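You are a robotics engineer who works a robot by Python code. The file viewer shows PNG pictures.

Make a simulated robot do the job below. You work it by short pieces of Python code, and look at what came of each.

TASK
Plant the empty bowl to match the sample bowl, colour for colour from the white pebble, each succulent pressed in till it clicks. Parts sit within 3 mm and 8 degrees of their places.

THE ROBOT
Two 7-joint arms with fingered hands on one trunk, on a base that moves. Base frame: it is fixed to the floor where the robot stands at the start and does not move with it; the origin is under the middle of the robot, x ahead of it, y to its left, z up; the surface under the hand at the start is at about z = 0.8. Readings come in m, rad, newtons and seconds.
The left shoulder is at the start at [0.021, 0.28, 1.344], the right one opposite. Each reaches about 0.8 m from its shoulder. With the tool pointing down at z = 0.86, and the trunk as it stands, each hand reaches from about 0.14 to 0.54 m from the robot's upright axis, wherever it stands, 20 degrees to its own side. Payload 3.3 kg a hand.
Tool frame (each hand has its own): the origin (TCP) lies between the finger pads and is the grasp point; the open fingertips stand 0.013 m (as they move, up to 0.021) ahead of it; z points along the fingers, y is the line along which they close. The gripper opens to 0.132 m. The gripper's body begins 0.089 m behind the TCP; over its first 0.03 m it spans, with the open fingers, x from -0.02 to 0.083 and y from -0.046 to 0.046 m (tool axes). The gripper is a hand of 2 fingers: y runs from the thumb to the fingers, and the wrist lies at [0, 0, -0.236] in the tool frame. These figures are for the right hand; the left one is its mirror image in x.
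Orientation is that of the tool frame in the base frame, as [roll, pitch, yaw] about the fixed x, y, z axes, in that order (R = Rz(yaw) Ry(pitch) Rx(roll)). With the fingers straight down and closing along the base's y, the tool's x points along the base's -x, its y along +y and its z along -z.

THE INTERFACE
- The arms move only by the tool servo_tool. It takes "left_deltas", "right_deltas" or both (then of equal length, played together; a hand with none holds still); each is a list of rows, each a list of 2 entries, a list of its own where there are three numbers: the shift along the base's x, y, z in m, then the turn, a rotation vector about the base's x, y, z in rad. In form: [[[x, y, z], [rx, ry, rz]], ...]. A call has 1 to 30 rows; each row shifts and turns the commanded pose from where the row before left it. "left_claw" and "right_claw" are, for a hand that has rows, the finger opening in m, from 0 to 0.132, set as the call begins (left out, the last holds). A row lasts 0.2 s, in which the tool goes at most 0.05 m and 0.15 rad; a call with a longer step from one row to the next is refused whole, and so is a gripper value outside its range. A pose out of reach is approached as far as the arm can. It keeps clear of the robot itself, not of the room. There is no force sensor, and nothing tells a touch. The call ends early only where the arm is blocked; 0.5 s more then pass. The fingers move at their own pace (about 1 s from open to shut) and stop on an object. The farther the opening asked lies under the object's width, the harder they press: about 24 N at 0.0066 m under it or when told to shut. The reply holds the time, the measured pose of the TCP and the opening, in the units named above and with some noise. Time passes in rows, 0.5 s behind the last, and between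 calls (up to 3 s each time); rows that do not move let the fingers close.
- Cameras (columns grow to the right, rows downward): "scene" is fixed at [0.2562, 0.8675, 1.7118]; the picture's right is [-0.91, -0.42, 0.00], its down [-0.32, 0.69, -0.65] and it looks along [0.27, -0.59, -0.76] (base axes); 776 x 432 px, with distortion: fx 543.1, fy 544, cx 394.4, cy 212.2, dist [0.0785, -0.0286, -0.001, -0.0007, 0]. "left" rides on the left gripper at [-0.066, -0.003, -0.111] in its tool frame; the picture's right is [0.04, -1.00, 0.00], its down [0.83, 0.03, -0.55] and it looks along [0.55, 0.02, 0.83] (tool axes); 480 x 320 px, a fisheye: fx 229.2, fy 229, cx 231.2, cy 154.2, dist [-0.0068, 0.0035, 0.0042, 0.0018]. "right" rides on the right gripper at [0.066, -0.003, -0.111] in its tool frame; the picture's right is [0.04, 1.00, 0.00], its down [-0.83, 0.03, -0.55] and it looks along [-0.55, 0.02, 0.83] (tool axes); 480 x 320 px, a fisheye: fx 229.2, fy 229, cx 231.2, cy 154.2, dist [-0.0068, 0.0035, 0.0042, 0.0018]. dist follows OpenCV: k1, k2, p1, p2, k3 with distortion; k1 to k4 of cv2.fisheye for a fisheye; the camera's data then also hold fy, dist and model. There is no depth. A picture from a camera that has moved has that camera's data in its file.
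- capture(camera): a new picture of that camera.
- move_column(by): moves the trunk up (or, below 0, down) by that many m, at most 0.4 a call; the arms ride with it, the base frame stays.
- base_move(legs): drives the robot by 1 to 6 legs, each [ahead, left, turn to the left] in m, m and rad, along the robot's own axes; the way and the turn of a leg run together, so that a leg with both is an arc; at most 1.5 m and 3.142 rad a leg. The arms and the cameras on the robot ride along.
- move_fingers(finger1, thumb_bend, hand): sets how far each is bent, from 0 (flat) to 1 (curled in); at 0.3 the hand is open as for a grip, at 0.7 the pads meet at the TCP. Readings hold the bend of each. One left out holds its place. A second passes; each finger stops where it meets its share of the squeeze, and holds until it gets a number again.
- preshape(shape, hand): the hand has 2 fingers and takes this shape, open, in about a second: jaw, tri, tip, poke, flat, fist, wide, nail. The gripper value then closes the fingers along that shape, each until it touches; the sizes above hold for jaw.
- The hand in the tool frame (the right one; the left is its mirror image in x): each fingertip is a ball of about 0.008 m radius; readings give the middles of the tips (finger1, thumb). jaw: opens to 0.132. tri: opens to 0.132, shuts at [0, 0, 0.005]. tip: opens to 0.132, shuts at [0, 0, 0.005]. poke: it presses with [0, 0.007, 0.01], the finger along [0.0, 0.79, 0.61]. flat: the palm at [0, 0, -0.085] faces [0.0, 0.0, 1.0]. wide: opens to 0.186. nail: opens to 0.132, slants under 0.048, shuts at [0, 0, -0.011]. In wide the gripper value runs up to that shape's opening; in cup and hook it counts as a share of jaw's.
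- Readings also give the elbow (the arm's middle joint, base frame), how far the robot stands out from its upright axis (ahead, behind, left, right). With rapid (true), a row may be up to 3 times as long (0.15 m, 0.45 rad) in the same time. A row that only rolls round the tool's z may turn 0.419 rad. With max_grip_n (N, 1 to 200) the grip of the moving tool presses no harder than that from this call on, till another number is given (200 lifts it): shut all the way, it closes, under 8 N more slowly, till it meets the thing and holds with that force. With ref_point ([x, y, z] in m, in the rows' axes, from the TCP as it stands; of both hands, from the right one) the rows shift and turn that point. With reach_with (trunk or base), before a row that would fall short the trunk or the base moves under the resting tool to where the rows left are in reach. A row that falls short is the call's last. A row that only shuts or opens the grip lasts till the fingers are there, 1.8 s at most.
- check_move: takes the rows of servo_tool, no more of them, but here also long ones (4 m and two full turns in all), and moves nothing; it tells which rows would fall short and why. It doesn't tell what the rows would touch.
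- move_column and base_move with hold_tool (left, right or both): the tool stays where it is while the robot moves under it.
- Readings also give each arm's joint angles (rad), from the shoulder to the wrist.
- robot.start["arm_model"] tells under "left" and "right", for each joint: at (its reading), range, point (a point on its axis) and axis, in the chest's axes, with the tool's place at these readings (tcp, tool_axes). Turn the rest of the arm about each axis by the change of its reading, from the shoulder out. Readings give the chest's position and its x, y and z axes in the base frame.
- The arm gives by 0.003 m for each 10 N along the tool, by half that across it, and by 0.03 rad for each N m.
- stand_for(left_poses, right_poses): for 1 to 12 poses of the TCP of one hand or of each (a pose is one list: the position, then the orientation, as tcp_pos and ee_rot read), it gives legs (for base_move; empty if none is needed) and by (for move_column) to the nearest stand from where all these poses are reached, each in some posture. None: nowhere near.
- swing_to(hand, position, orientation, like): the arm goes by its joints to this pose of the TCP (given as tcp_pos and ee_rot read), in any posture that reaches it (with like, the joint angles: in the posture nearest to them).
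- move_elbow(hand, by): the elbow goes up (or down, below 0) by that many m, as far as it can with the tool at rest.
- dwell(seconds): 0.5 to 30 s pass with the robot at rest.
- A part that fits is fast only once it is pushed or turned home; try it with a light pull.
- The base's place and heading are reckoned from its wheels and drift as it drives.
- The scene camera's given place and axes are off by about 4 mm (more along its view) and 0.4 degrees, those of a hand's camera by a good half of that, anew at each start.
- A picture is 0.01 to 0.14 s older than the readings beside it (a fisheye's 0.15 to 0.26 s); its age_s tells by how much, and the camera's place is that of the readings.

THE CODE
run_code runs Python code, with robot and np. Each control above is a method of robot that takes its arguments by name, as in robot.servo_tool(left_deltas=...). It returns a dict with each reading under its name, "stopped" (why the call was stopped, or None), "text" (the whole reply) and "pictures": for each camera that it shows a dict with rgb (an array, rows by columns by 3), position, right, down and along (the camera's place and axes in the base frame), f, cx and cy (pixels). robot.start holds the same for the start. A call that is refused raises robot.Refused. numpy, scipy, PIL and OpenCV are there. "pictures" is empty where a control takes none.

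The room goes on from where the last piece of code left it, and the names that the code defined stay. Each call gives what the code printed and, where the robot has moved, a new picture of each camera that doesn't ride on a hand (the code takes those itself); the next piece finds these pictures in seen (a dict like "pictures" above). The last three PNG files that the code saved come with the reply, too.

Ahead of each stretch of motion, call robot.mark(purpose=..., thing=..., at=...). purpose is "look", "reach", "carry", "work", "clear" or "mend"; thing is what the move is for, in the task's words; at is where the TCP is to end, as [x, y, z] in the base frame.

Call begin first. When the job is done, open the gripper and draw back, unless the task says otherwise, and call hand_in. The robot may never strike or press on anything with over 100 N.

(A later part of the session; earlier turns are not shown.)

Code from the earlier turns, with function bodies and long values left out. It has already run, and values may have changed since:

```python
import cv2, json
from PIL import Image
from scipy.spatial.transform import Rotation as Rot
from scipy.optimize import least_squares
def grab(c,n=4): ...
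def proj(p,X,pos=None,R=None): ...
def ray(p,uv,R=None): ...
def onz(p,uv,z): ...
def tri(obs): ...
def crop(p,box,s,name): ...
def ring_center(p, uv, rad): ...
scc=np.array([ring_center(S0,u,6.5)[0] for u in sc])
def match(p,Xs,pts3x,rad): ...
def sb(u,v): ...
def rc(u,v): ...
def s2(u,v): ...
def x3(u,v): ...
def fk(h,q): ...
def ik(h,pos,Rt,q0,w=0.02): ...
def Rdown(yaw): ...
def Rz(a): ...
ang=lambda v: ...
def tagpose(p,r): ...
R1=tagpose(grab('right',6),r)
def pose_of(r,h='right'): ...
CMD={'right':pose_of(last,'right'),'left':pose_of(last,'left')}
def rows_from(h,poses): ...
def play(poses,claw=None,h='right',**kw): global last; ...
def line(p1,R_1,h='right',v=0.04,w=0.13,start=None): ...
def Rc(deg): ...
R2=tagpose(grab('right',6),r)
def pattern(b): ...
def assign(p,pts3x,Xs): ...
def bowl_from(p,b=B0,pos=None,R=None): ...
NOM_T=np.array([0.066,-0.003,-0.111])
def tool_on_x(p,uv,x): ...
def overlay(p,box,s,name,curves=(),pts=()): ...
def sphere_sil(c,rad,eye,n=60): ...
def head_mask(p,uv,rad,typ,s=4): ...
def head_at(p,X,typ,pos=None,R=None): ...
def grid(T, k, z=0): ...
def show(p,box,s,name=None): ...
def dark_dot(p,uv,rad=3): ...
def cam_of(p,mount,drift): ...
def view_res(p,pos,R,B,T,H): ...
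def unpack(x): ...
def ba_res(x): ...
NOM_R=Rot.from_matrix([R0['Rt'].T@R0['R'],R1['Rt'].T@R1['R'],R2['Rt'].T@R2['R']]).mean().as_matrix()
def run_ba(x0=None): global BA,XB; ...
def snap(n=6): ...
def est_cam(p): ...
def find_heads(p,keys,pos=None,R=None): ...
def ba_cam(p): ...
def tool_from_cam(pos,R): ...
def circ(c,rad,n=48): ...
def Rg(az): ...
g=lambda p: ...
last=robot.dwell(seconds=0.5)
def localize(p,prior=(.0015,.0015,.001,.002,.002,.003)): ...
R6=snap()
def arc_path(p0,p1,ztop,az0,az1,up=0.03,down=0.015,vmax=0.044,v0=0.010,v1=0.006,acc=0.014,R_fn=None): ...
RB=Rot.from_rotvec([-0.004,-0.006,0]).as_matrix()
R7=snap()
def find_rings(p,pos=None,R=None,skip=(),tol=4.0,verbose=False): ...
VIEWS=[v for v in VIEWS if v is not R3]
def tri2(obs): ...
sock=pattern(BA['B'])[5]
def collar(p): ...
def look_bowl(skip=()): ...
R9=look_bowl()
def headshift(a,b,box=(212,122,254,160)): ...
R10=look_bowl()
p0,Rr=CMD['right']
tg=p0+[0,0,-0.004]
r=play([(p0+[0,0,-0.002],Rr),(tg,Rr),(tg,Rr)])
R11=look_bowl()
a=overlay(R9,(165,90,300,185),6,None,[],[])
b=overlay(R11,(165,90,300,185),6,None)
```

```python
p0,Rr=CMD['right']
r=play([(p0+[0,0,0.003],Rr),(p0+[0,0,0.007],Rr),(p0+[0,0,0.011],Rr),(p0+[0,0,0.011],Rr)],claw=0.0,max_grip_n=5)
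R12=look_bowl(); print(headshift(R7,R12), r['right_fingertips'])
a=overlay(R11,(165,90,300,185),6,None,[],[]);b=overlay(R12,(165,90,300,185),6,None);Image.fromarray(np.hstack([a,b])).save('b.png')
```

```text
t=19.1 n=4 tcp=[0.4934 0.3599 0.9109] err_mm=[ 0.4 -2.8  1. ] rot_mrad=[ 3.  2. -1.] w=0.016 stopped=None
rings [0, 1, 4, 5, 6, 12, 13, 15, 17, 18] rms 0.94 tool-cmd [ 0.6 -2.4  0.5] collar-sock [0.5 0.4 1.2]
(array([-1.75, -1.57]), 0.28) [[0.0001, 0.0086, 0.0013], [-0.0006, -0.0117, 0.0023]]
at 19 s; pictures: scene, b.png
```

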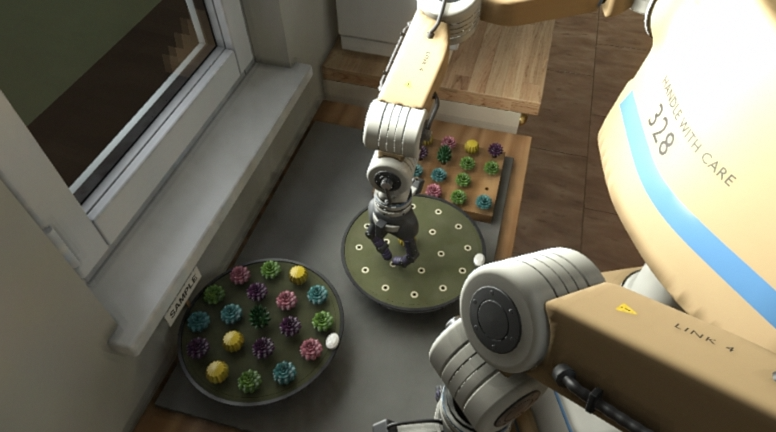

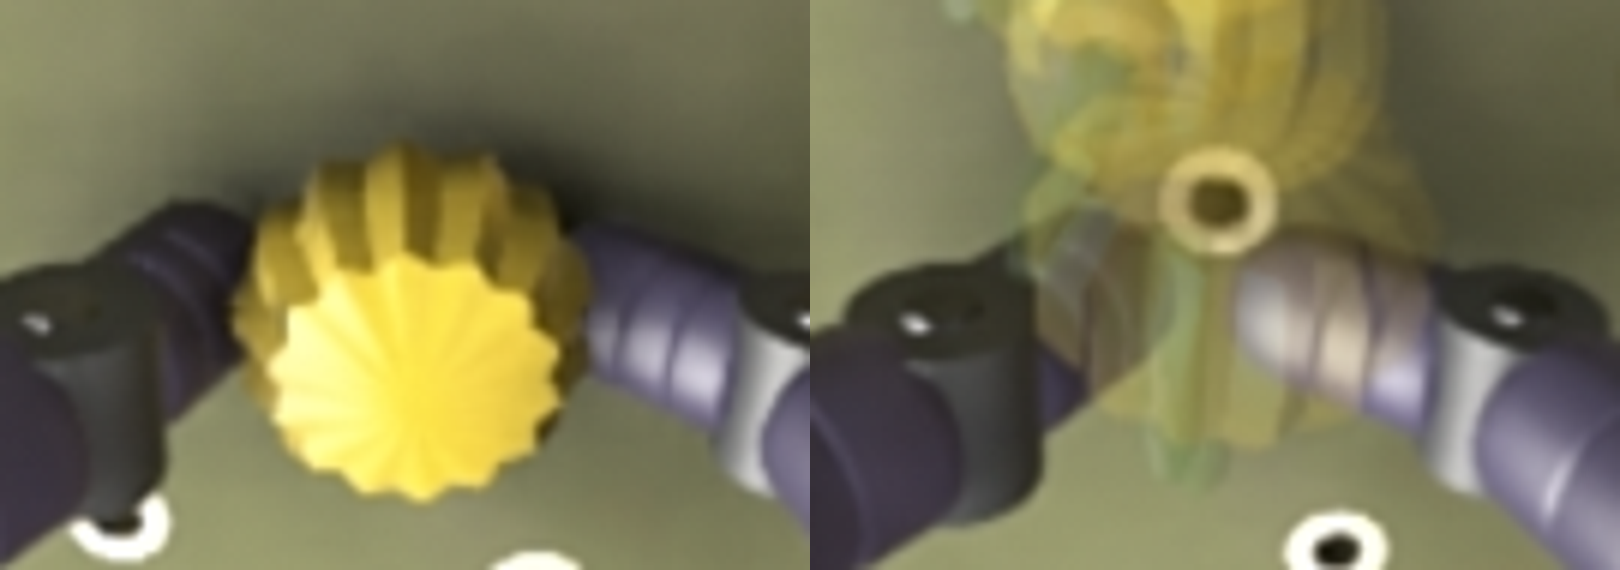

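```python
import time; time.sleep(3)
q=robot.capture(camera='right'); print(q['text'],q['pictures']['right']['age_s'])
R13=grab('right',1); S13=grab('scene',1); L13=grab('left',1)
crop(R13,(0,0,480,320),3,'a.png'); crop(S13,(330,180,500,320),7,'b.png'); crop(L13,(380,30,480,160),8,'c.png')
```

```text
taken 0.192
at 20 s; pictures: a.png, b.png, c.png
```

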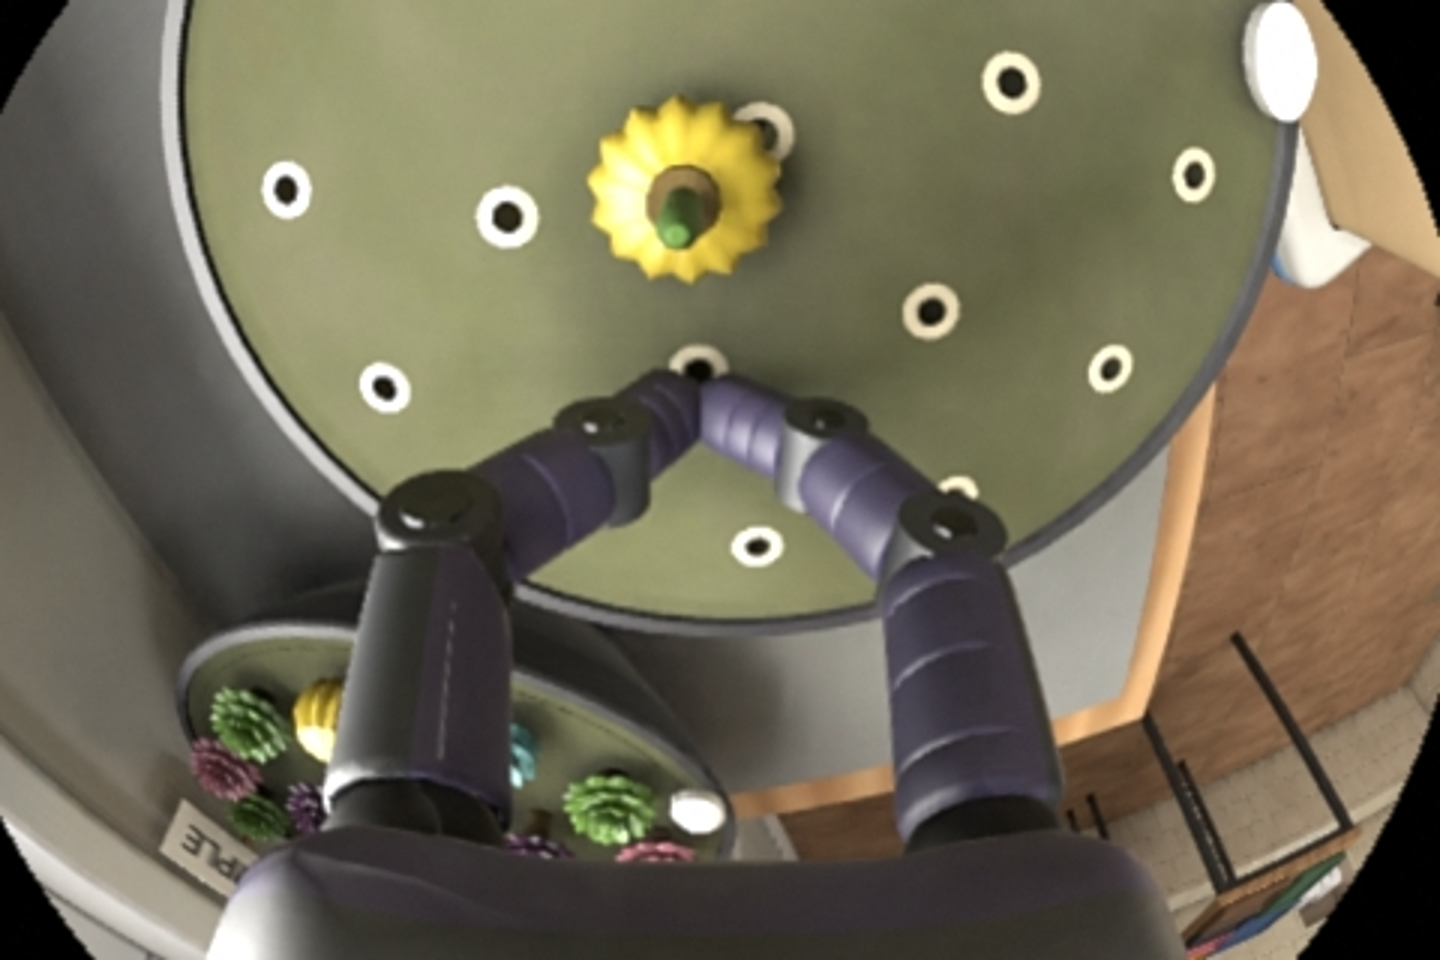

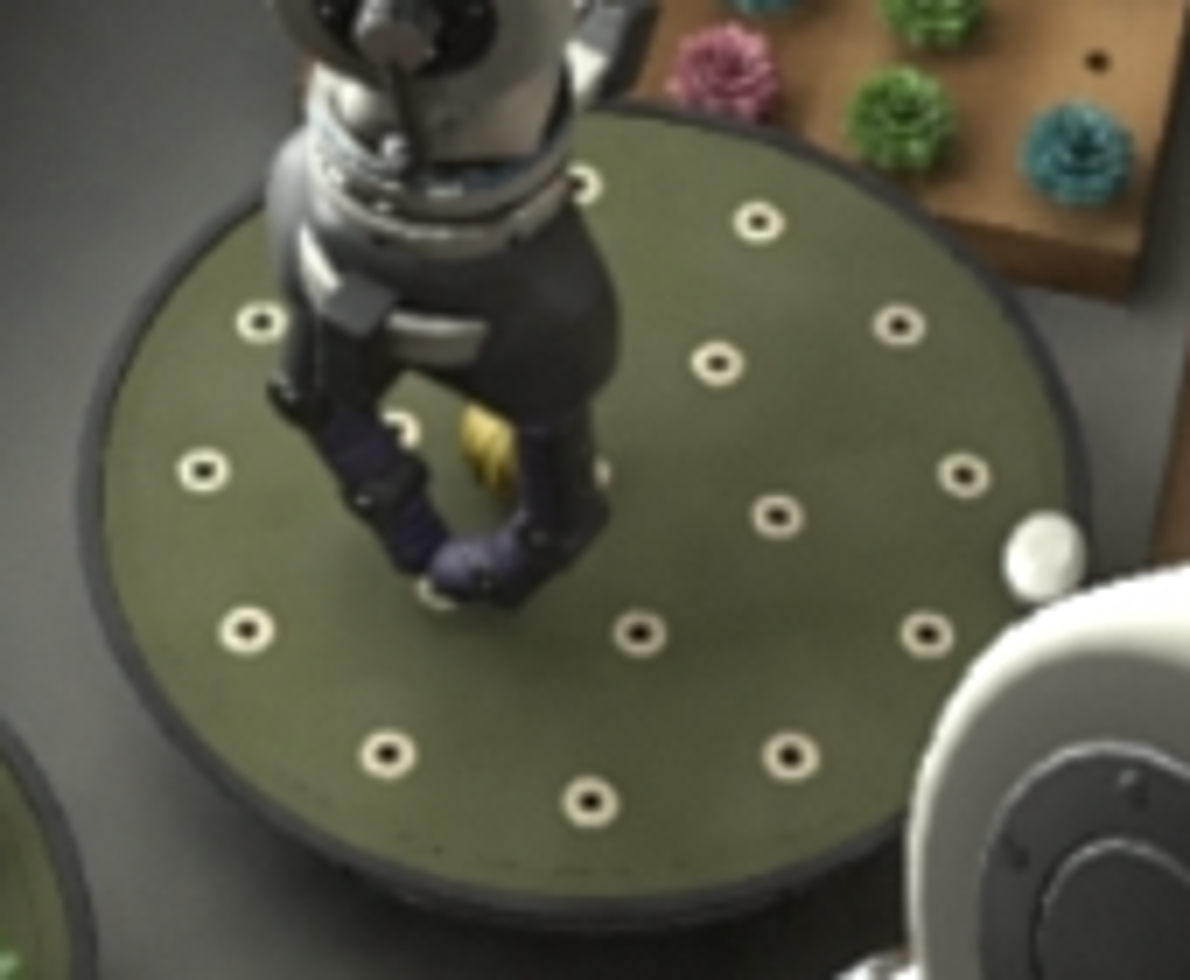

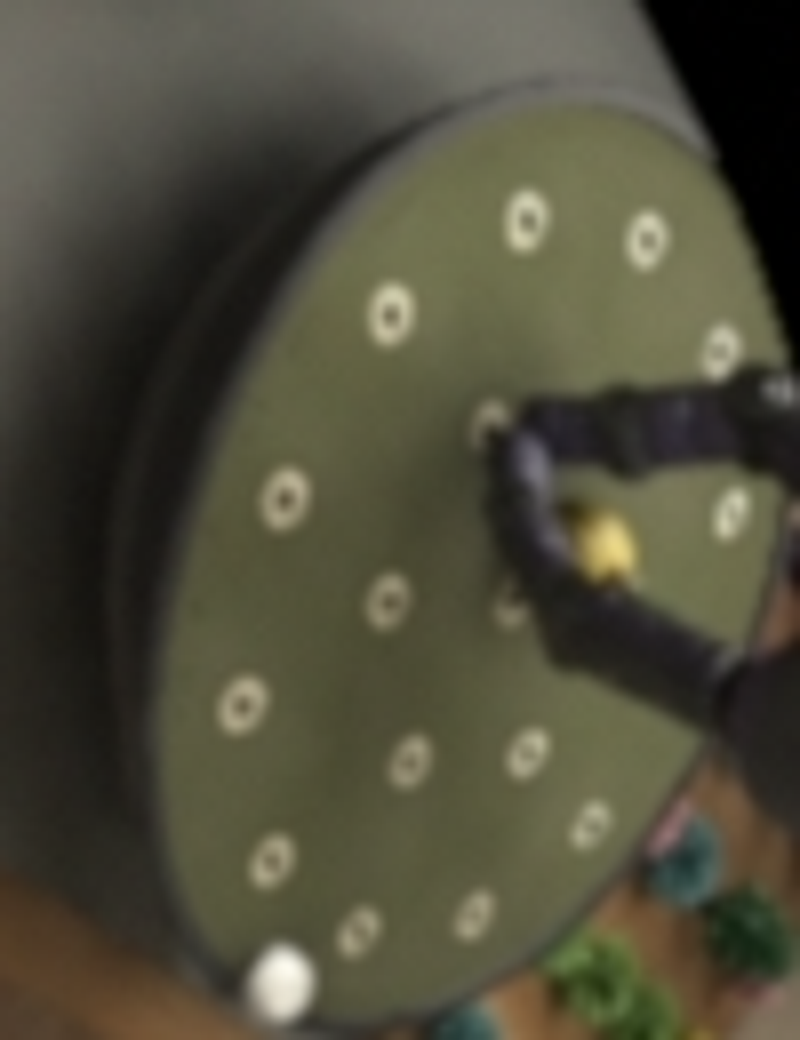

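```python
last_r=last
R13=snap(8); R13['heads']={}; find_rings(R13,tol=9,skip=(0,5,16)); localize(R13); print(list(R13['rings']),R13['tool'],R13['tool']-CMD['right'][0])
overlay(R13,(190,25,270,105),14,'a.png')
B=BA['B']
def onplane(p,uv,z,pos=None,R=None):
    pos=p['pos'] if pos is None else pos; R=p['Rw'] if R is None else R
    d=ray(p,uv,R); return pos+d*((z-pos[2])/d[:,2])[:,None]
for nm,uv,hs in [('head',(685,190),(0.010,0.013,0.016)),('collar',(683,201),(0.028,0.031,0.034)),('tip',(676,235),(0.046,0.05,0.054))]:
    print(nm,[onplane(R13,x3(*uv),B[2]+h)[0] for h in hs])
# rim fit
e7=[(275,60),(281,180),(330,335),(420,445),(600,524),(720,535),(840,522),(1040,430),(1140,300),(1188,160)]
e2=[(322,380),(345,230),(450,115),(620,80),(780,125),(900,250),(934,360),(880,520),(770,605),(640,635),(500,608)]
p2,r2=ba_cam(R2)
def rimres(x):
    a=onplane(R7,np.array([x3(*q) for q in e7]),x[0]); b=onplane(R2,np.array([x3(*q) for q in e2]),x[0],p2,r2)
    return np.linalg.norm(np.vstack([a,b])[:,:2]-B[:2],axis=1)-x[1]
s=least_squares(rimres,[0.89,0.13]); print('rim',s.x,np.round(s.fun*1000,1))
def Rtilt(phi,th): return Rc(phi-90)@Rot.from_euler('y',th,degrees=True).as_matrix()
CH=np.array(last['chest position']); CA=np.array(last['chest axes']).T
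q0=np.array(last['right_joint angles']); print(q0,last['right_elbow'])
for phi in [20,40,60,80,100,120]:
    out=[]
    for th,P in [(60,[0.484,0.32,0.90]),(-30,[0.46,0.28,0.90]),(60,[0.46,0.28,0.90]),(-30,[0.463,0.209,0.91]),(-30,[0.463,0.209,0.95])]:
        qq=q0.copy(); qq[6]-=np.radians(phi+100)
        q,e,mg=ik('right',CA.T@(np.array(P)-CH),CA.T@Rtilt(phi,th),qq)
        out.append(f'{e:.3f} m{mg.min():.2f}/{mg.argmin()} q7 {q[6]:.2f}')
    print(phi,out)
```

```text
[1, 4, 6, 12, 13, 15, 17, 18] [0.4934 0.3601 0.9103] [ 0.0004 -0.0026  0.0004]
head [array([0.4897, 0.3179, 0.8954]), array([0.4895, 0.3174, 0.8984]), array([0.4894, 0.3168, 0.9014])]
collar [array([0.4895, 0.3163, 0.9134]), array([0.4893, 0.3157, 0.9164]), array([0.4892, 0.3151, 0.9194])]
tip [array([0.4902, 0.3172, 0.9314]), array([0.4899, 0.3162, 0.9354]), array([0.4896, 0.3152, 0.9394])]
rim [0.8863 0.1331] [-3.8 -3.4  2.2  5.7  1.3 -1.3 -1.4  2.1  0.3  1.  -0.   2.2  3.7  0.1 -1.1 -2.4 -0.7 -2.1 -2.4 -0.6  0.7]
[ 1.51   0.201 -2.046  1.321 -1.08   0.047  0.36 ] [0.4862, 0.1772, 1.3105]
20 ['0.000 m0.23/5 q7 -1.73', '0.000 m0.21/2 q7 -2.11', '0.263 m0.00/1 q7 0.27', '0.000 m0.27/4 q7 -2.13', '0.000 m0.25/4 q7 -2.06']
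40 ['0.000 m0.01/2 q7 -1.07', '0.008 m0.00/2 q7 -2.35', '0.000 m0.14/2 q7 -1.18', '0.000 m0.26/4 q7 -2.37', '0.000 m0.24/4 q7 -2.31']
60 ['0.206 m0.00/2 q7 -3.00', '0.037 m0.00/2 q7 -2.70', '0.249 m0.00/2 q7 -3.00', '0.000 m0.19/2 q7 -2.56', '0.000 m0.20/2 q7 -2.51']
80 ['0.169 m0.00/2 q7 -3.00', '0.006 m0.00/2 q7 -2.89', '0.203 m0.00/2 q7 -3.00', '0.000 m0.17/2 q7 -2.72', '0.000 m0.18/2 q7 -2.67']
100 ['0.151 m0.00/2 q7 -3.00', '0.000 m0.01/2 q7 -2.97', '0.185 m0.00/2 q7 -3.00', '0.000 m0.15/6 q7 -2.85', '0.000 m0.17/2 q7 -2.80']
120 ['0.116 m0.00/2 q7 -3.00', '0.013 m0.00/2 q7 -3.00', '0.170 m0.00/2 q7 -3.00', '0.000 m0.03/6 q7 -2.97', '0.000 m0.08/6 q7 -2.92']
at 20 s; pictures: a.png
```

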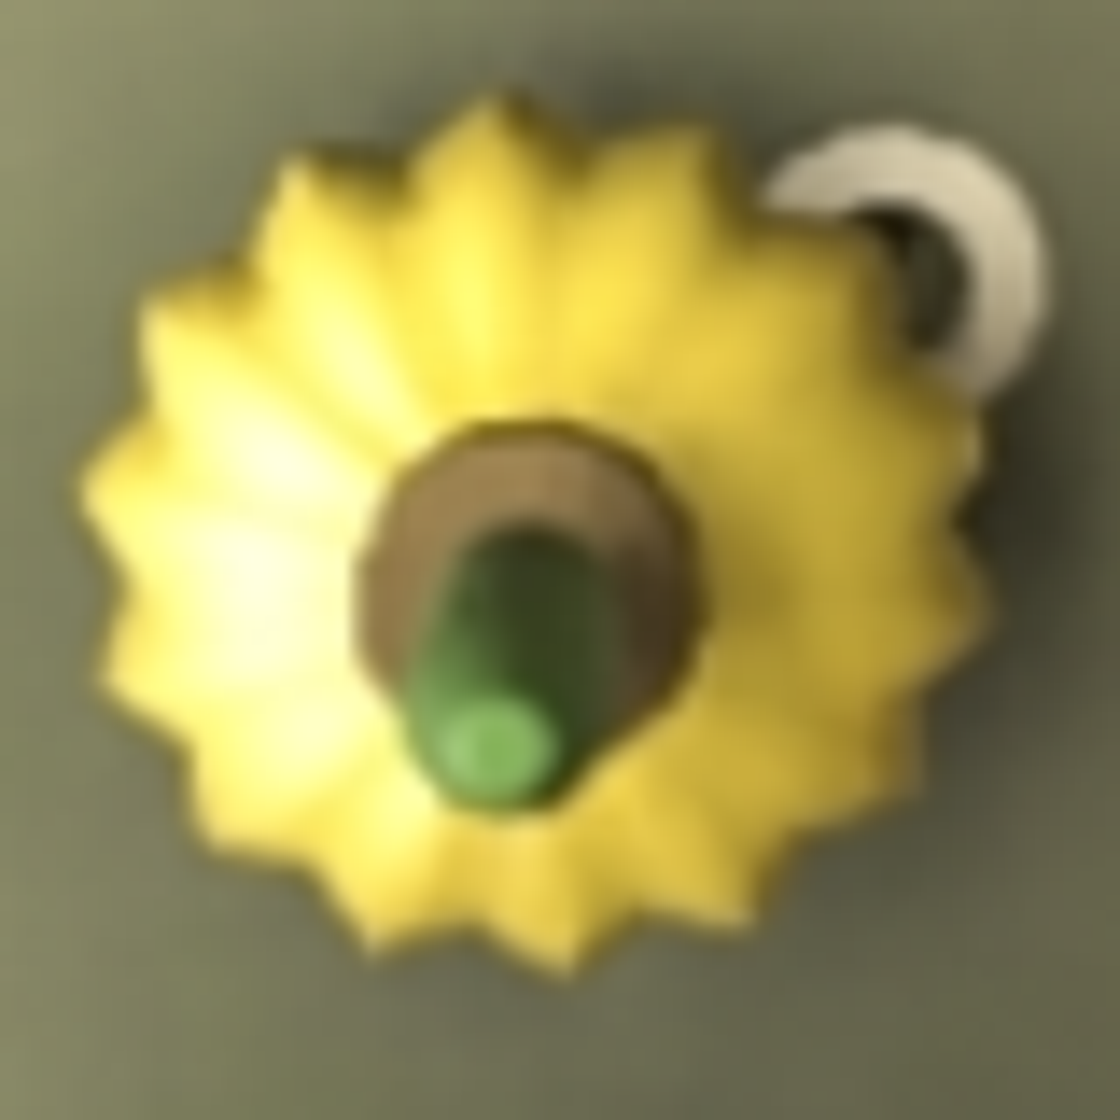

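```python
def chk(poses):
    return robot.check_move(right_deltas=rows_from('right',poses))['text'].split('\nright fingertips')[0]
def follow(poses,q):
    worst=9;we=0
    cur=CMD['right']
    for P in poses:
        for p,Rr in line(P[0],P[1],start=cur):
            q,e,mg=ik('right',CA.T@(p-CH),CA.T@Rr,q); worst=min(worst,mg.min()); we=max(we,e)
        cur=P
    return round(we,3),round(worst,2),np.round(q,2)
A=np.array([0.4895,0.317,0.90]); up=np.array([0,0,0.05])
for phi in [215,235,260,285]:
  for (t1,t2) in [(-45,45)]:
    for Bp in [np.array([0.44,0.26,0.90])]:
        poses=[(CMD['right'][0]+up,CMD['right'][1]),(A+up,Rtilt(phi,t1)),(A,Rtilt(phi,t1)),(A+up,Rtilt(phi,t1)),(Bp+up,Rtilt(phi,t2)),(Bp,Rtilt(phi,t2))]
        print(phi,t1,t2,chk(poses),follow(poses,q0))
for phi in [0,20,40]:
    for (t1,t2) in [(60,-30)]:
        Bp=np.array([0.47,0.29,0.90])
        poses=[(CMD['right'][0]+up,CMD['right'][1]),(A+up,Rtilt(phi,t1)),(A,Rtilt(phi,t1)),(A+up,Rtilt(phi,t1)),(Bp+up,Rtilt(phi,t2)),(Bp,Rtilt(phi,t2))]
        print(phi,t1,t2,chk(poses),follow(poses,q0))
```

```text
215 -45 45 right hand would fall short: row 5, 6 (row 5: joint 3 at its end (1 is at the shoulder); short by 0.006 m and 0.122 rad; another posture of the arm reaches the last pose; with reach_with the robot looks for a place from which the rows are in reach) (np.float64(0.171), np.float64(0.0), array([ 0.93, -0.05,  0.31,  0.18, -0.76, -2.01, -0.77]))
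235 -45 45 right hand would fall short: row 5, 6 (row 5: joint 3, 5 at its end (1 is at the shoulder); short by 0.005 m and 0.14 rad; another posture of the arm reaches the last pose; with reach_with the robot looks for a place from which the rows are in reach) (np.float64(0.262), np.float64(0.0), array([ 1.51, -0.3 , -2.57,  0.82, -0.69,  1.45,  0.88]))
260 -45 45 right hand would fall short: row 5, 6 (row 5: joint 3, 5 at its end (1 is at the shoulder); short by 0.006 m and 0.122 rad; another posture of the arm reaches the last pose; with reach_with the robot looks for a place from which the rows are in reach) (np.float64(0.274), np.float64(0.0), array([ 1.55, -0.4 , -2.57,  0.87, -0.87,  1.33,  0.49]))
285 -45 45 right hand would fall short: row 5, 6 (row 5: the arm would meet the robot's body; short by 0.004 m and 0.087 rad; no clear posture reaches the last pose from here; it does with the base 0.071 m ahead and 0.071 to the left; it does with the tool turned by [0.14, 0.175, -0.122] rad about the base axes; with reach_with the robot looks for a place from which the rows are in reach) (np.float64(0.179), np.float64(0.0), array([ 1.36, -0.4 , -2.57,  0.69, -1.34,  0.93, -0.04]))
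0 60 -30 right hand would fall short: row 2, 3, 4, 5 (row 2: the arm would meet the robot's body; short by 0.018 m and 0.768 rad; another posture of the arm reaches the last pose; with reach_with the robot looks for a place from which the rows are in reach) (np.float64(0.783), np.float64(0.0), array([ 2.97,  2.57,  2.57,  2.  ,  0.55, -2.01, -3.  ]))
20 60 -30 right hand would fall short: row 2, 3, 4, 5 (row 2: the arm would meet the robot's body; short by 0.015 m and 0.733 rad; another posture of the arm reaches the last pose; with reach_with the robot looks for a place from which the rows are in reach) (np.float64(0.799), np.float64(0.0), array([ 0.04,  1.49,  2.57,  0.03, -1.47, -2.01,  3.  ]))
40 60 -30 right hand would fall short: row 2, 3, 4, 5, 6 (row 2: joint 3, 5 at its end (1 is at the shoulder); short by 0.015 m and 0.716 rad; another posture of the arm reaches the last pose; with reach_with the robot looks for a place from which the rows are in reach) (np.float64(0.301), np.float64(0.0), array([ 1.41, -0.15, -2.57,  0.64, -1.02,  1.12, -2.33]))
at 20 s; pictures: scene
```

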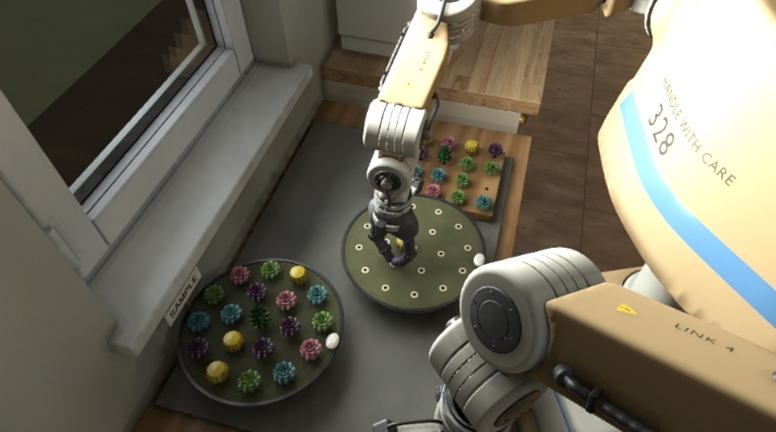

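```python
import re
def firstfail(poses):
    t=chk(poses)
    if t.startswith('every'): return None,''
    m=re.search(r'fall short: row (\d+)',t); w=re.search(r'\(row \d+: ([^;]*)',t)
    return int(m.group(1))-1,(w.group(1) if w else t)
def lean(R_,al,th): return Rot.from_rotvec(np.radians(th)*np.array([np.sin(np.radians(al)),-np.cos(np.radians(al)),0])).as_matrix()@R_
print(lean(Rc(170),0,30)[:,2])
for nm,Pp in [('A',[0.4895,0.317,0.905]),('s9',[0.463,0.209,0.91]),('near',[0.41,0.25,0.905])]:
    out=[]
    for al in range(0,360,30):
        ths=list(range(0,81,5))
        poses=[(np.array(Pp),lean(Rc(200),al,t)) for t in ths]
        i,w=firstfail(poses)
        out.append(f"{al}:{80 if i is None else ths[i]-5}({w[:12]})")
    print(nm,out)
```

```text
[ 0.5    0.    -0.866]
A ['0:45(the arm woul)', '30:80()', '60:80()', '90:80()', '120:80()', '150:60(the arm is s)', '180:35(joint 3 at i)', '210:25(joint 3 at i)', '240:25(joint 3 at i)', '270:25(joint 3 at i)', '300:30(the arm woul)', '330:40(the arm woul)']
s9 ['0:35(joint 3, 5 a)', '30:65(joint 3, 6 a)', '60:80()', '90:80()', '120:80()', '150:75(the arm is s)', '180:50(joint 3 at i)', '210:40(joint 3 at i)', '240:40(joint 3, 5 a)', '270:45(joint 3, 5 a)', '300:50(joint 3, 5 a)', '330:45(joint 3, 5 a)']
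near ['0:35(the arm woul)', '30:30(joint 3, 5 a)', '60:80()', '90:80()', '120:80()', '150:80()', '180:60(joint 3 at i)', '210:45(joint 3 at i)', '240:40(joint 3, 5 a)', '270:40(the arm woul)', '300:40(the arm woul)', '330:35(the arm woul)']
at 20 s; pictures: scene
```

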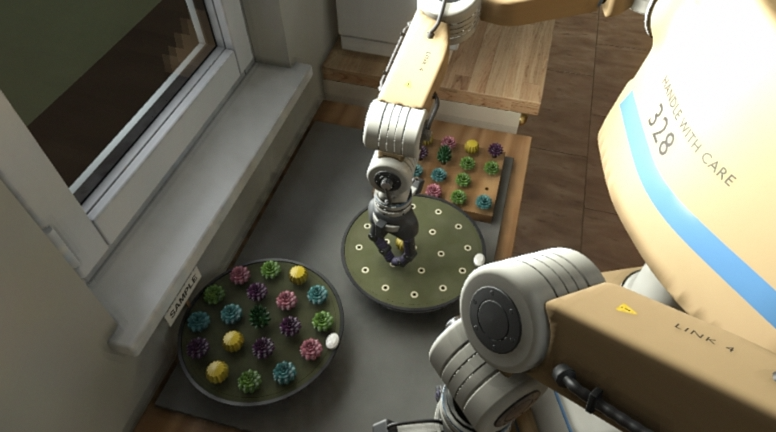

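```python
def ss(u): u=np.clip(u,0,1); return u*u*(3-2*u)
def resample(fn,vmax=0.04,wmax=0.14,ease=True,nmin=2):
    U=np.linspace(0,1,300); Ps=[fn(u) for u in U]
    c=[max(np.linalg.norm(b[0]-a[0])/vmax,np.linalg.norm(Rot.from_matrix(b[1]@a[1].T).as_rotvec())/wmax) for a,b in zip(Ps[:-1],Ps[1:])]
    s=np.r_[0,np.cumsum(c)]; S=s[-1]
    vv=np.minimum(1,np.minimum(np.sqrt(0.09+0.7*s),np.sqrt(0.04+0.6*(S-s)))) if ease else np.ones_like(s)
    tt=np.r_[0,np.cumsum(np.diff(s)/(0.5*(vv[1:]+vv[:-1])))]; n=max(nmin,int(np.ceil(tt[-1])))
    return [fn(np.interp(x,tt,U)) for x in np.arange(1,n+1)/n*tt[-1]]
def bezier(pts):
    pts=np.array(pts,float)
    def f(u):
        P=pts.copy()
        while len(P)>1: P=P[:-1]*(1-u)+P[1:]*u
        return P[0]
    return f
OFF=np.array([0.0,0.002,-0.0007])
ball=np.array([0.4895,0.317,B[2]+0.012])
for phi in [30,40,50]:
    Rg1=RB@Rtilt(phi,65); zt=Rg1[:,2]; G1=ball-0.005*zt+OFF; pre=G1-0.04*zt+[0,0,0.008]
    c0=CMD['right'][0]; bz=bezier([c0,c0+[0,0,0.12],pre+[0,0,0.10],pre])
    fn=lambda u:(bz(u),RB@lean(Rc(170+(phi+270-170)*ss((u-0.06)/0.7)),phi,65*ss((u-0.25)/0.7)))
    P1=resample(fn); print(phi,len(P1),firstfail(P1),follow(P1,q0))
    Bp=np.array([0.485,0.285,0.903])
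    short=P1[2::3]+[P1[-1],(G1,Rg1)]+[(G1+(Bp-G1)*u+[0,0,0.03*np.sin(np.pi*u)],RB@Rtilt(phi,65-90*u)) for u in np.linspace(0.15,1,7)]+[(Bp,RB@Rtilt(phi,t)) for t in (0,30,65)]+[(pattern(B)[9]+[0,0,z],RB@Rtilt(phi,t)) for z,t in ((0.06,30),(0.06,0),(0.06,-25),(0.015,-25))]
    print(len(short),firstfail(short))
    q=follow(P1,q0)[2]; print('elbow',CH+CA@fk('right',q)[2][3],'wrist',CH+CA@fk('right',q)[2][4],CH+CA@fk('right',q)[2][5])
```

```text
30 23 (18, "the arm would meet the robot's body") (np.float64(0.377), np.float64(0.0), array([ 1.08, -0.4 , -2.57,  1.67, -1.47, -0.66,  0.44]))
23 (6, "the arm would meet the robot's body")
elbow [0.3358 0.2709 1.1988] wrist [0.1867 0.2928 1.0671] [0.214  0.2493 1.0184]
40 24 (19, 'joint 3, 5 at its end (1 is at the shoulder)') (np.float64(0.46), np.float64(0.0), array([ 1.06, -0.4 , -2.57,  1.77, -1.47, -0.67,  0.6 ]))
24 (6, 'joint 3, 5 at its end (1 is at the shoulder)')
elbow [0.3334 0.2692 1.1944] wrist [0.1736 0.2741 1.0741] [0.1998 0.2295 1.0258]
50 26 (21, "the arm can't take that pose from this posture") (np.float64(0.365), np.float64(0.0), array([ 0.77,  0.59, -2.47,  1.93,  1.47, -0.76, -3.  ]))
24 (7, "the arm can't take that pose from this posture")
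elbow [0.4425 0.0105 1.1473] wrist [0.2987 0.063  1.0183] [0.3103 0.1326 1.0228]
at 20 s; pictures: scene
```

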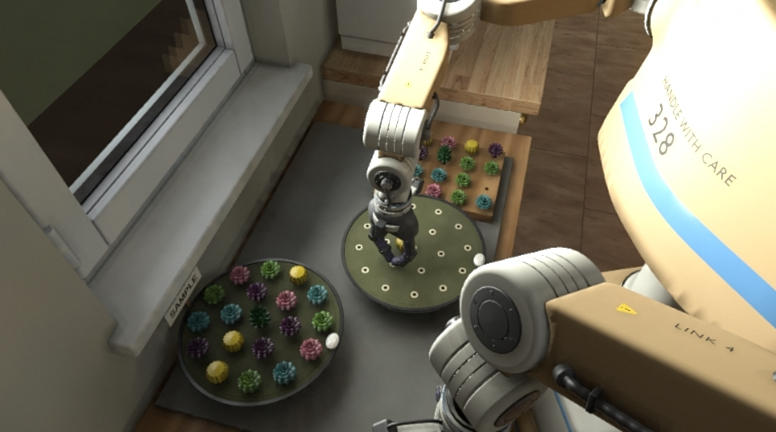

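```python
def Rl(al,th): return RB@lean(Rc(al+90),al,th)   # th>0: fingers lean toward azimuth al, camera underneath
for al in [85,100,115]:
    Rg1=Rl(al,42); zt=Rg1[:,2]; G1=ball-0.005*zt+OFF; pre=G1-0.035*zt+[0,0,0.004]
    c0=CMD['right'][0]; bz=bezier([c0,c0+[0,0,0.08],pre+[0,0,0.06],pre])
    fn=lambda u:(bz(u),RB@lean(Rc(170+(al+90-170)*ss(u)),al,42*ss((u-0.1)/0.9)))
    P1=resample(fn,vmax=0.03)
    for Bp in [np.array([0.47,0.245,0.903]),np.array([0.44,0.255,0.903])]:
        short=P1[2::3]+[P1[-1],(G1,Rg1)]; n0=len(short)
        short+=[(G1+(Bp-G1)*u+[0,0,0.03*np.sin(np.pi*u)],Rl(al,42-80*u)) for u in np.linspace(0.15,1,7)]+[(Bp+[0,0,z],Rl(al,t)) for z,t in ((0.04,-25),(0.04,0),(0.03,30),(0,55))]+[(pattern(B)[9]+[0,0,z],Rl(al,t)) for z,t in ((0.06,30),(0.06,0),(0.06,-35),(0.015,-35))]
        print(al,Bp,len(P1),n0,len(short),firstfail(short))
    q=follow(P1,q0); print(q,'elbow',CH+CA@fk('right',q[2])[2][3])
```

```text
85 [0.47  0.245 0.903] 9 5 20 (None, '')
85 [0.44  0.255 0.903] 9 5 20 (None, '')
(np.float64(0.0), np.float64(0.28), array([ 0.46,  1.04, -0.97,  1.97, -0.58, -0.33, -0.55])) elbow [ 0.4371 -0.1052  1.2005]
100 [0.47  0.245 0.903] 10 5 20 (None, '')
100 [0.44  0.255 0.903] 10 5 20 (None, '')
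(np.float64(0.0), np.float64(0.28), array([ 0.67,  1.03, -1.1 ,  1.79, -0.71, -0.04, -0.72])) elbow [ 0.4585 -0.0871  1.217 ]
115 [0.47  0.245 0.903] 10 5 20 (None, '')
115 [0.44  0.255 0.903] 10 5 20 (None, '')
(np.float64(0.0), np.float64(0.28), array([ 0.92,  0.95, -1.31,  1.55, -0.83,  0.23, -0.93])) elbow [ 0.4827 -0.0512  1.2331]
at 20 s; pictures: scene
```

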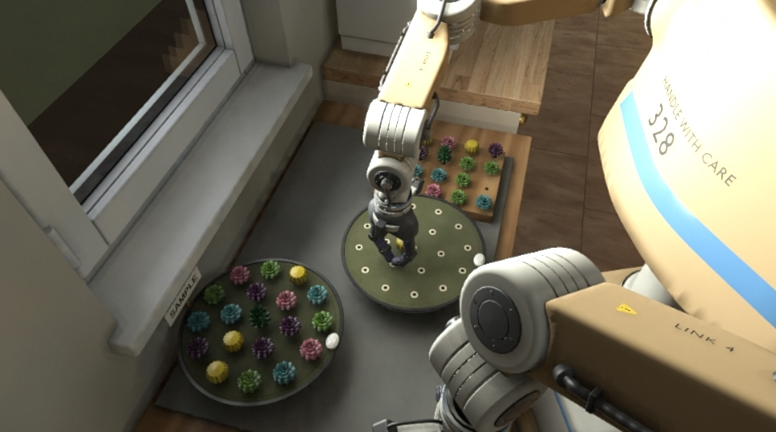

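```python
al=90
Rg1=Rl(al,42); zt=Rg1[:,2]; G1=ball-0.005*zt+OFF; pre=G1-0.03*zt+[0,0,0.003]
c0=CMD['right'][0]; bz=bezier([c0,c0+[0,0,0.08],pre+[0,0,0.07],pre])
fn=lambda u:(bz(u),RB@lean(Rc(170+(al+90-170)*ss(u)),al,42*ss((u-0.1)/0.9)))
P1=resample(fn,vmax=0.03); print(np.array([p for p,_ in P1]),firstfail(P1))
robot.mark(purpose='mend',thing='upturned yellow succulent',at=[float(v) for v in G1])
r=play(P1+[P1[-1]]*2,claw=0.05,max_grip_n=20); print(r['right_elbow'],r['right_joint angles'])
R14=snap(6); R14['heads']={}; find_rings(R14,tol=9,verbose=True); 
crop(R14,(0,0,480,320),3,'a.png')
```

```text
[[0.493  0.3619 0.9238]
 [0.4927 0.3565 0.947 ]
 [0.492  0.3434 0.9669]
 [0.4913 0.3317 0.9736]
 [0.4907 0.3207 0.9739]
 [0.4901 0.31   0.9683]
 [0.4896 0.3005 0.9542]
 [0.4894 0.2962 0.936 ]
 [0.4893 0.2957 0.9258]] (None, '')
t=23.4 n=11 tcp=[0.4898 0.293  0.9259] err_mm=[ 0.5 -2.7  0.1] rot_mrad=[2. 2. 1.] w=0.0491 stopped=None
[0.4851, -0.0747, 1.2782] [1.222, 1.065, -2.016, 1.932, -0.166, -0.175, -0.424]
0 [5.34 4.32] 4.62 6.34 95 20 109 False
1 [0.7  5.34] 6.29 6.05 27 227 244 True
2 [1.8  7.71] 9.54 9.44 28 246 250 True
3 [3.91 7.17] 9.1 9.11 3 213 235 True
4 [3.1  4.85] 6.18 5.8 34 206 250 True
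5 [-6.19  9.83] 7.98 4.42 243 228 243 False
6 [1.09 3.53] 4.87 4.48 91 68 233 False
7 [-0.23  5.85] 6.65 6.34 49 238 251 True
8 [0.39 8.83] 10.11 10.16 38 228 233 True
11 [4.98 7.21] 9.46 9.11 35 252 254 True
12 [3.99 4.96] 6.28 5.82 35 233 253 True
13 [2.96 3.65] 4.86 4.25 96 188 249 True
14 [6.83 3.5 ] 2.19 3.5 248 44 142 False
15 [-12.09  -7.23] 6.63 3.21 237 225 237 False
16 [1.58 6.68] 7.18 3.24 253 184 242 False
17 [0.38 3.16] 4.3 3.61 87 192 241 True
18 [0.04 4.07] 4.99 4.5 88 187 247 True
at 23 s; pictures: scene, a.png
```

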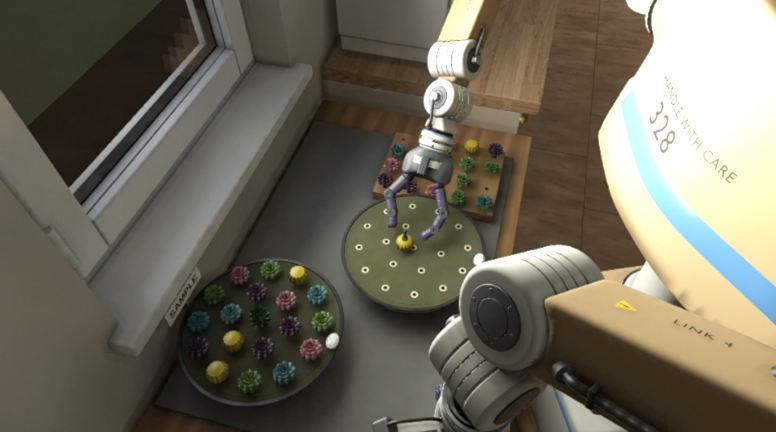

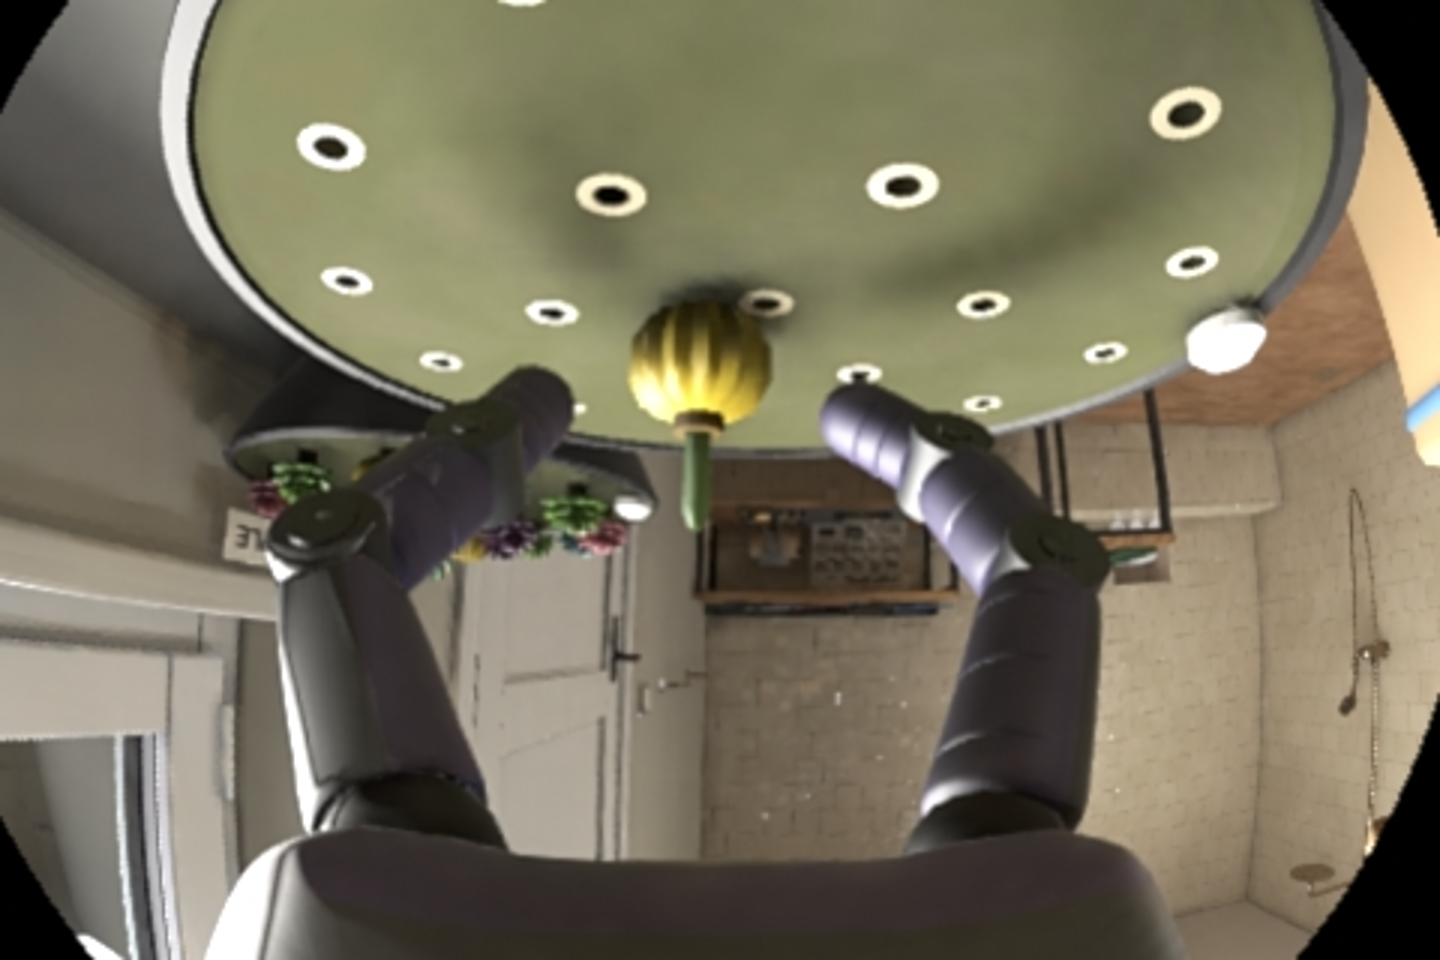

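```python
S14=grab('scene',8)
d=np.array([ring_center(S14,scc[i],6.5)[0]-scc[i] for i in [1,4,5,6,7,8,12,13,14,15,16,17]]); print('scene ring shift',d.mean(0),d.std(0))
print(bowl_from(R14,BA['B'],*est_cam(R14)), bowl_from(R13,BA['B'],*est_cam(R13)),bowl_from(R9,BA['B'],*est_cam(R9)),bowl_from(R7,BA['B'],*est_cam(R7)),sep='\n')
R14['rings'].pop(17,None);R14['rings'].pop(13,None)
VIEWS+=[R9,R13,R14]
run_ba(XB); B=BA['B']
for p in (R6,R7,R9,R10,R11,R13,R14):
    t,Rt=localize(p); print(t,'t-cmd',np.round((t-p['cmd'][0])*1000,1),'t-read',np.round((t-p['tcp'])*1000,1),np.round(Rot.from_matrix(Rt@p['cmd'][1].T).as_rotvec()*1000,1))
def tri3(o): return tri2([(p,p['pos'],p['Rw'],np.array(uv)) for p,uv in o])
overlay(R14,(200,90,270,185),12,'a.png');
```

```text
scene ring shift [-0.0014  0.0149] [0.0211 0.0448]
(array([ 0.4722,  0.3144,  0.8875,  3.3092, -0.001 ,  0.    ]), np.float64(0.09962972997108323))
(array([ 0.4738,  0.311 ,  0.8866,  3.3107, -0.0021,  0.0019]), np.float64(0.08158512231824891))
(array([0.4738, 0.3107, 0.8863, 3.3089, 0.0001, 0.0014]), np.float64(0.07802329627259105))
(array([ 0.4757,  0.3094,  0.8847,  3.3086, -0.0019,  0.0023]), np.float64(0.055852861192304724))
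B [0.4735 0.3101 0.8876 3.3081 0.0529 0.1018] +- [0.5 0.6 0.7 1.3 0.1 0.2]
T [ 0.4229 -0.0412  0.8346  0.1664  0.0541  0.052 ] +- [0.7 0.9 0.9 1.7 0.1 0.1]
H [0.0141 0.0144 0.0175 0.0201 0.0223 0.0282] +- [0.5 0.5 0.4 0.6 0.4 0.9]
mR [ 0.0001 -0.0004 -0.0019 -0.0029  0.0027  0.0007] +- [0.3 0.4 0.8 0.7 1.  1.1]
mL [ 0.0002  0.0001 -0.002   0.     -0.0016 -0.0003] +- [0.8 0.9 0.9 1.3 1.2 1.4]
mS [ 0.0001  0.001   0.0011 -0.0071  0.002  -0.0006] +- [1.8 1.4 2.2 1.1 1.5 1.6]
dr [-0.0006  0.0074  0.005 ] +- [1.  1.1 1.6]
rms 0.5748992117380209
[[-0.6 -0.2 -0.5 -0.3 -0.2  1.1]
 [ 0.7  0.1  0.5 -0.6 -0.4 -0.4]
 [ 0.6 -0.9  0.6  0.8  0.9 -0.7]
 [-0.1 -0.3  0.1  0.1  0.6  1.1]
 [ 0.9 -1.6  0.1 -0.4 -0.2 -1.4]
 [-0.5  0.1 -0.2  0.3  0.7  1.7]
 [-2.1  1.4  1.2  0.5 -0.2  0.3]
 [-0.4  0.9 -0.2  0.6  0.3 -0.1]
 [ 0.1  0.9  0.   0.  -0.1  0.5]
 [ 0.3  1.   0.1  0.1 -0.1  0.4]
 [-0.2  0.3 -0.3 -0.2 -0.3 -0.1]
 [-0.2 -0.1 -0.6  0.5 -0.3 -1.9]
 [ 1.1 -2.5 -0.4 -0.4 -0.1 -0.8]]
[0.4067 0.0615 0.8564] t-cmd [-0.3 -0.9  1.1] t-read [-0.  -0.1  0.9] [4.4 6.9 0.4]
[0.4919 0.3601 0.9529] t-cmd [-0.8 -1.7  1.3] t-read [-1.5  1.3  1.7] [4.8 2.1 0.7]
[0.4926 0.3604 0.9093] t-cmd [-0.5 -2.3  1.4] t-read [-1.   0.9 -0.2] [4.2 1.8 0.5]
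[0.4934 0.3605 0.9073] t-cmd [ 0.4 -2.2  4.4] t-read [-0.6  0.5  0.7] [4.9 2.1 0.2]
[0.4934 0.3605 0.9033] t-cmd [ 0.3 -2.1  4.3] t-read [-0.7  2.1  1.4] [ 3.5  0.9 -0.8]
[0.4928 0.3605 0.9108] t-cmd [-0.2 -2.1  0.9] t-read [-0.6  0.6 -0.1] [ 2.2  0.9 -1. ]
[0.4899 0.2911 0.9257] t-cmd [ 0.6 -4.6 -0.1] t-read [ 0.1 -1.9 -0.2] [1.5 2.1 1.7]
at 23 s; pictures: a.png
```

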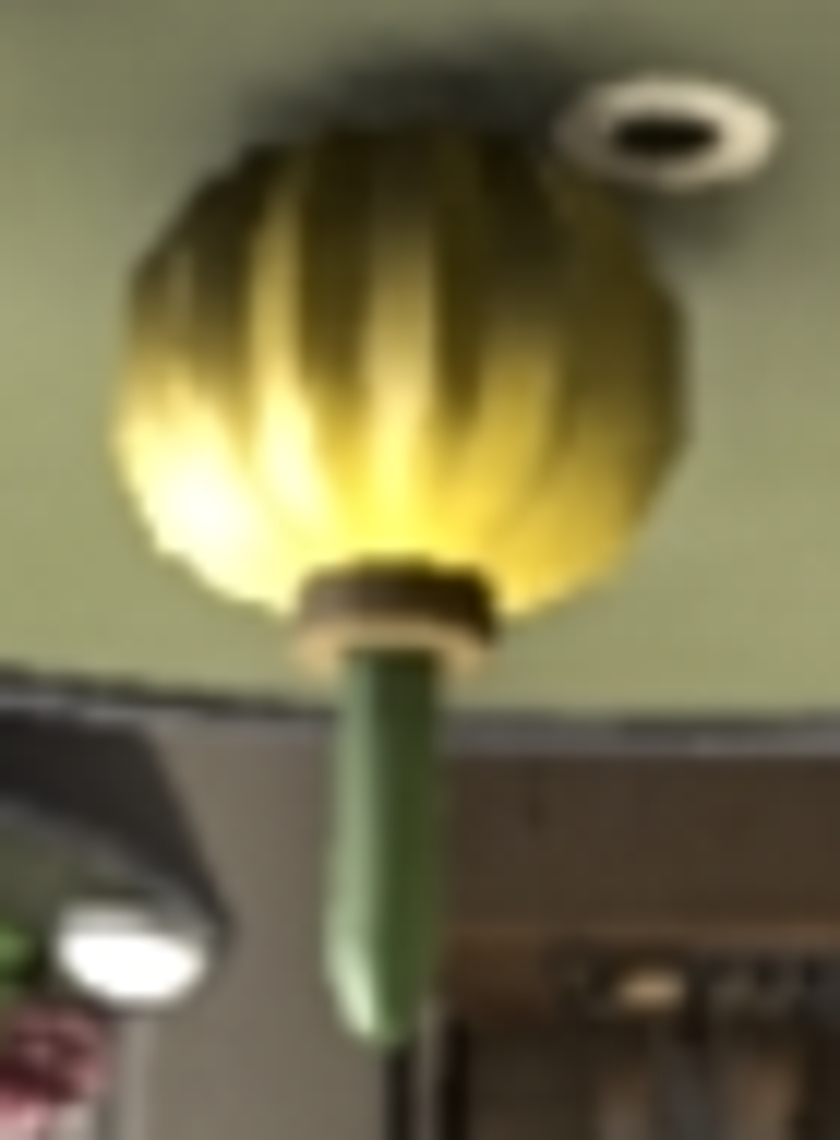

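```python
def edge_u(p,u0,u1,v):
    us=np.linspace(u0,u1,200); f=p['f32']
    prof=np.array([cv2.getRectSubPix(f,(1,1),(float(u),float(v)))[0,0] for u in us])
    s=prof[:,1]-prof[:,2]   # green minus blue: purple finger vs moss/wood
    a,b=s[:15].mean(),s[-15:].mean(); i=np.argmin(np.abs(s-(a+b)/2)); return us[i]
eo=[edge_u(R1,125,134,134),edge_u(R1,327,336,141)]; ec=[edge_u(R2,186,196,136),edge_u(R2,267,277,139.5)]; print(eo,ec)
def inner(w,dl,m):
    Tm=NOM_T+NOM_R@m[:3]; Rm=NOM_R@Rot.from_rotvec(m[3:]).as_matrix(); rr=0.009
    a=proj(R2,sphere_sil(np.array([0,-(w/2+rr+dl),0.0047]),rr,Tm,400),Tm,Rm)[:,0].max(); b=proj(R2,sphere_sil(np.array([0,(w/2+rr+dl),0.0047]),rr,Tm,400),Tm,Rm)[:,0].min()
    return np.array([a,b])
def fr(x):
    m=BA['mR'].copy(); m[2]=x[0]; m[0]=x[2]
    return np.r_[inner(0.1317,x[1],m)-eo,inner(0.0492,x[1],m)-ec]
s=least_squares(fr,[0,0,0],x_scale=1e-3); print(s.x,s.fun)
def c14(u,v): return (200+u/12-.5,90+v/12-.5)
def c13(u,v): return (190+u/14-.5,25+v/14-.5)
for nm,a,b in [('tip',c13(497,745),c14(383,1038)),('collar face',c13(530,596),c14(395,648)),('widest',c13(535,535),c14(402,375))]:
    X,e=tri3([(R13,a),(R14,b)]); print(nm,X,round(X[2]-B[2],4),np.round(e,2))
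dist=np.linalg.norm(X-R14['pos']); print('dia',(688-115)/12/229*dist,'collar',(497-297)/12/229*dist,'pin',(438-332)/12/229*dist)
```

```text
[np.float64(129.4321608040201), np.float64(331.79396984924625)] [np.float64(190.42211055276383), np.float64(271.67336683417085)]
[-0.0043  0.0002 -0.0002] [-0.2595 -0.2701  0.2169  0.2214]
tip [0.4886 0.3148 0.9411] 0.0535 [[ 0.35 -0.07]
 [-0.2   0.01]]
collar face [0.4884 0.3156 0.9186] 0.0309 [[-0.03  0.01]
 [ 0.02 -0.  ]]
widest [0.4886 0.3168 0.9012] 0.0136 [[ 0.23 -0.05]
 [-0.18  0.  ]]
dia 0.03411409617203272 collar 0.01190718889076186 pin 0.006310810112103785
at 23 s; pictures: none, as the robot has not moved
```

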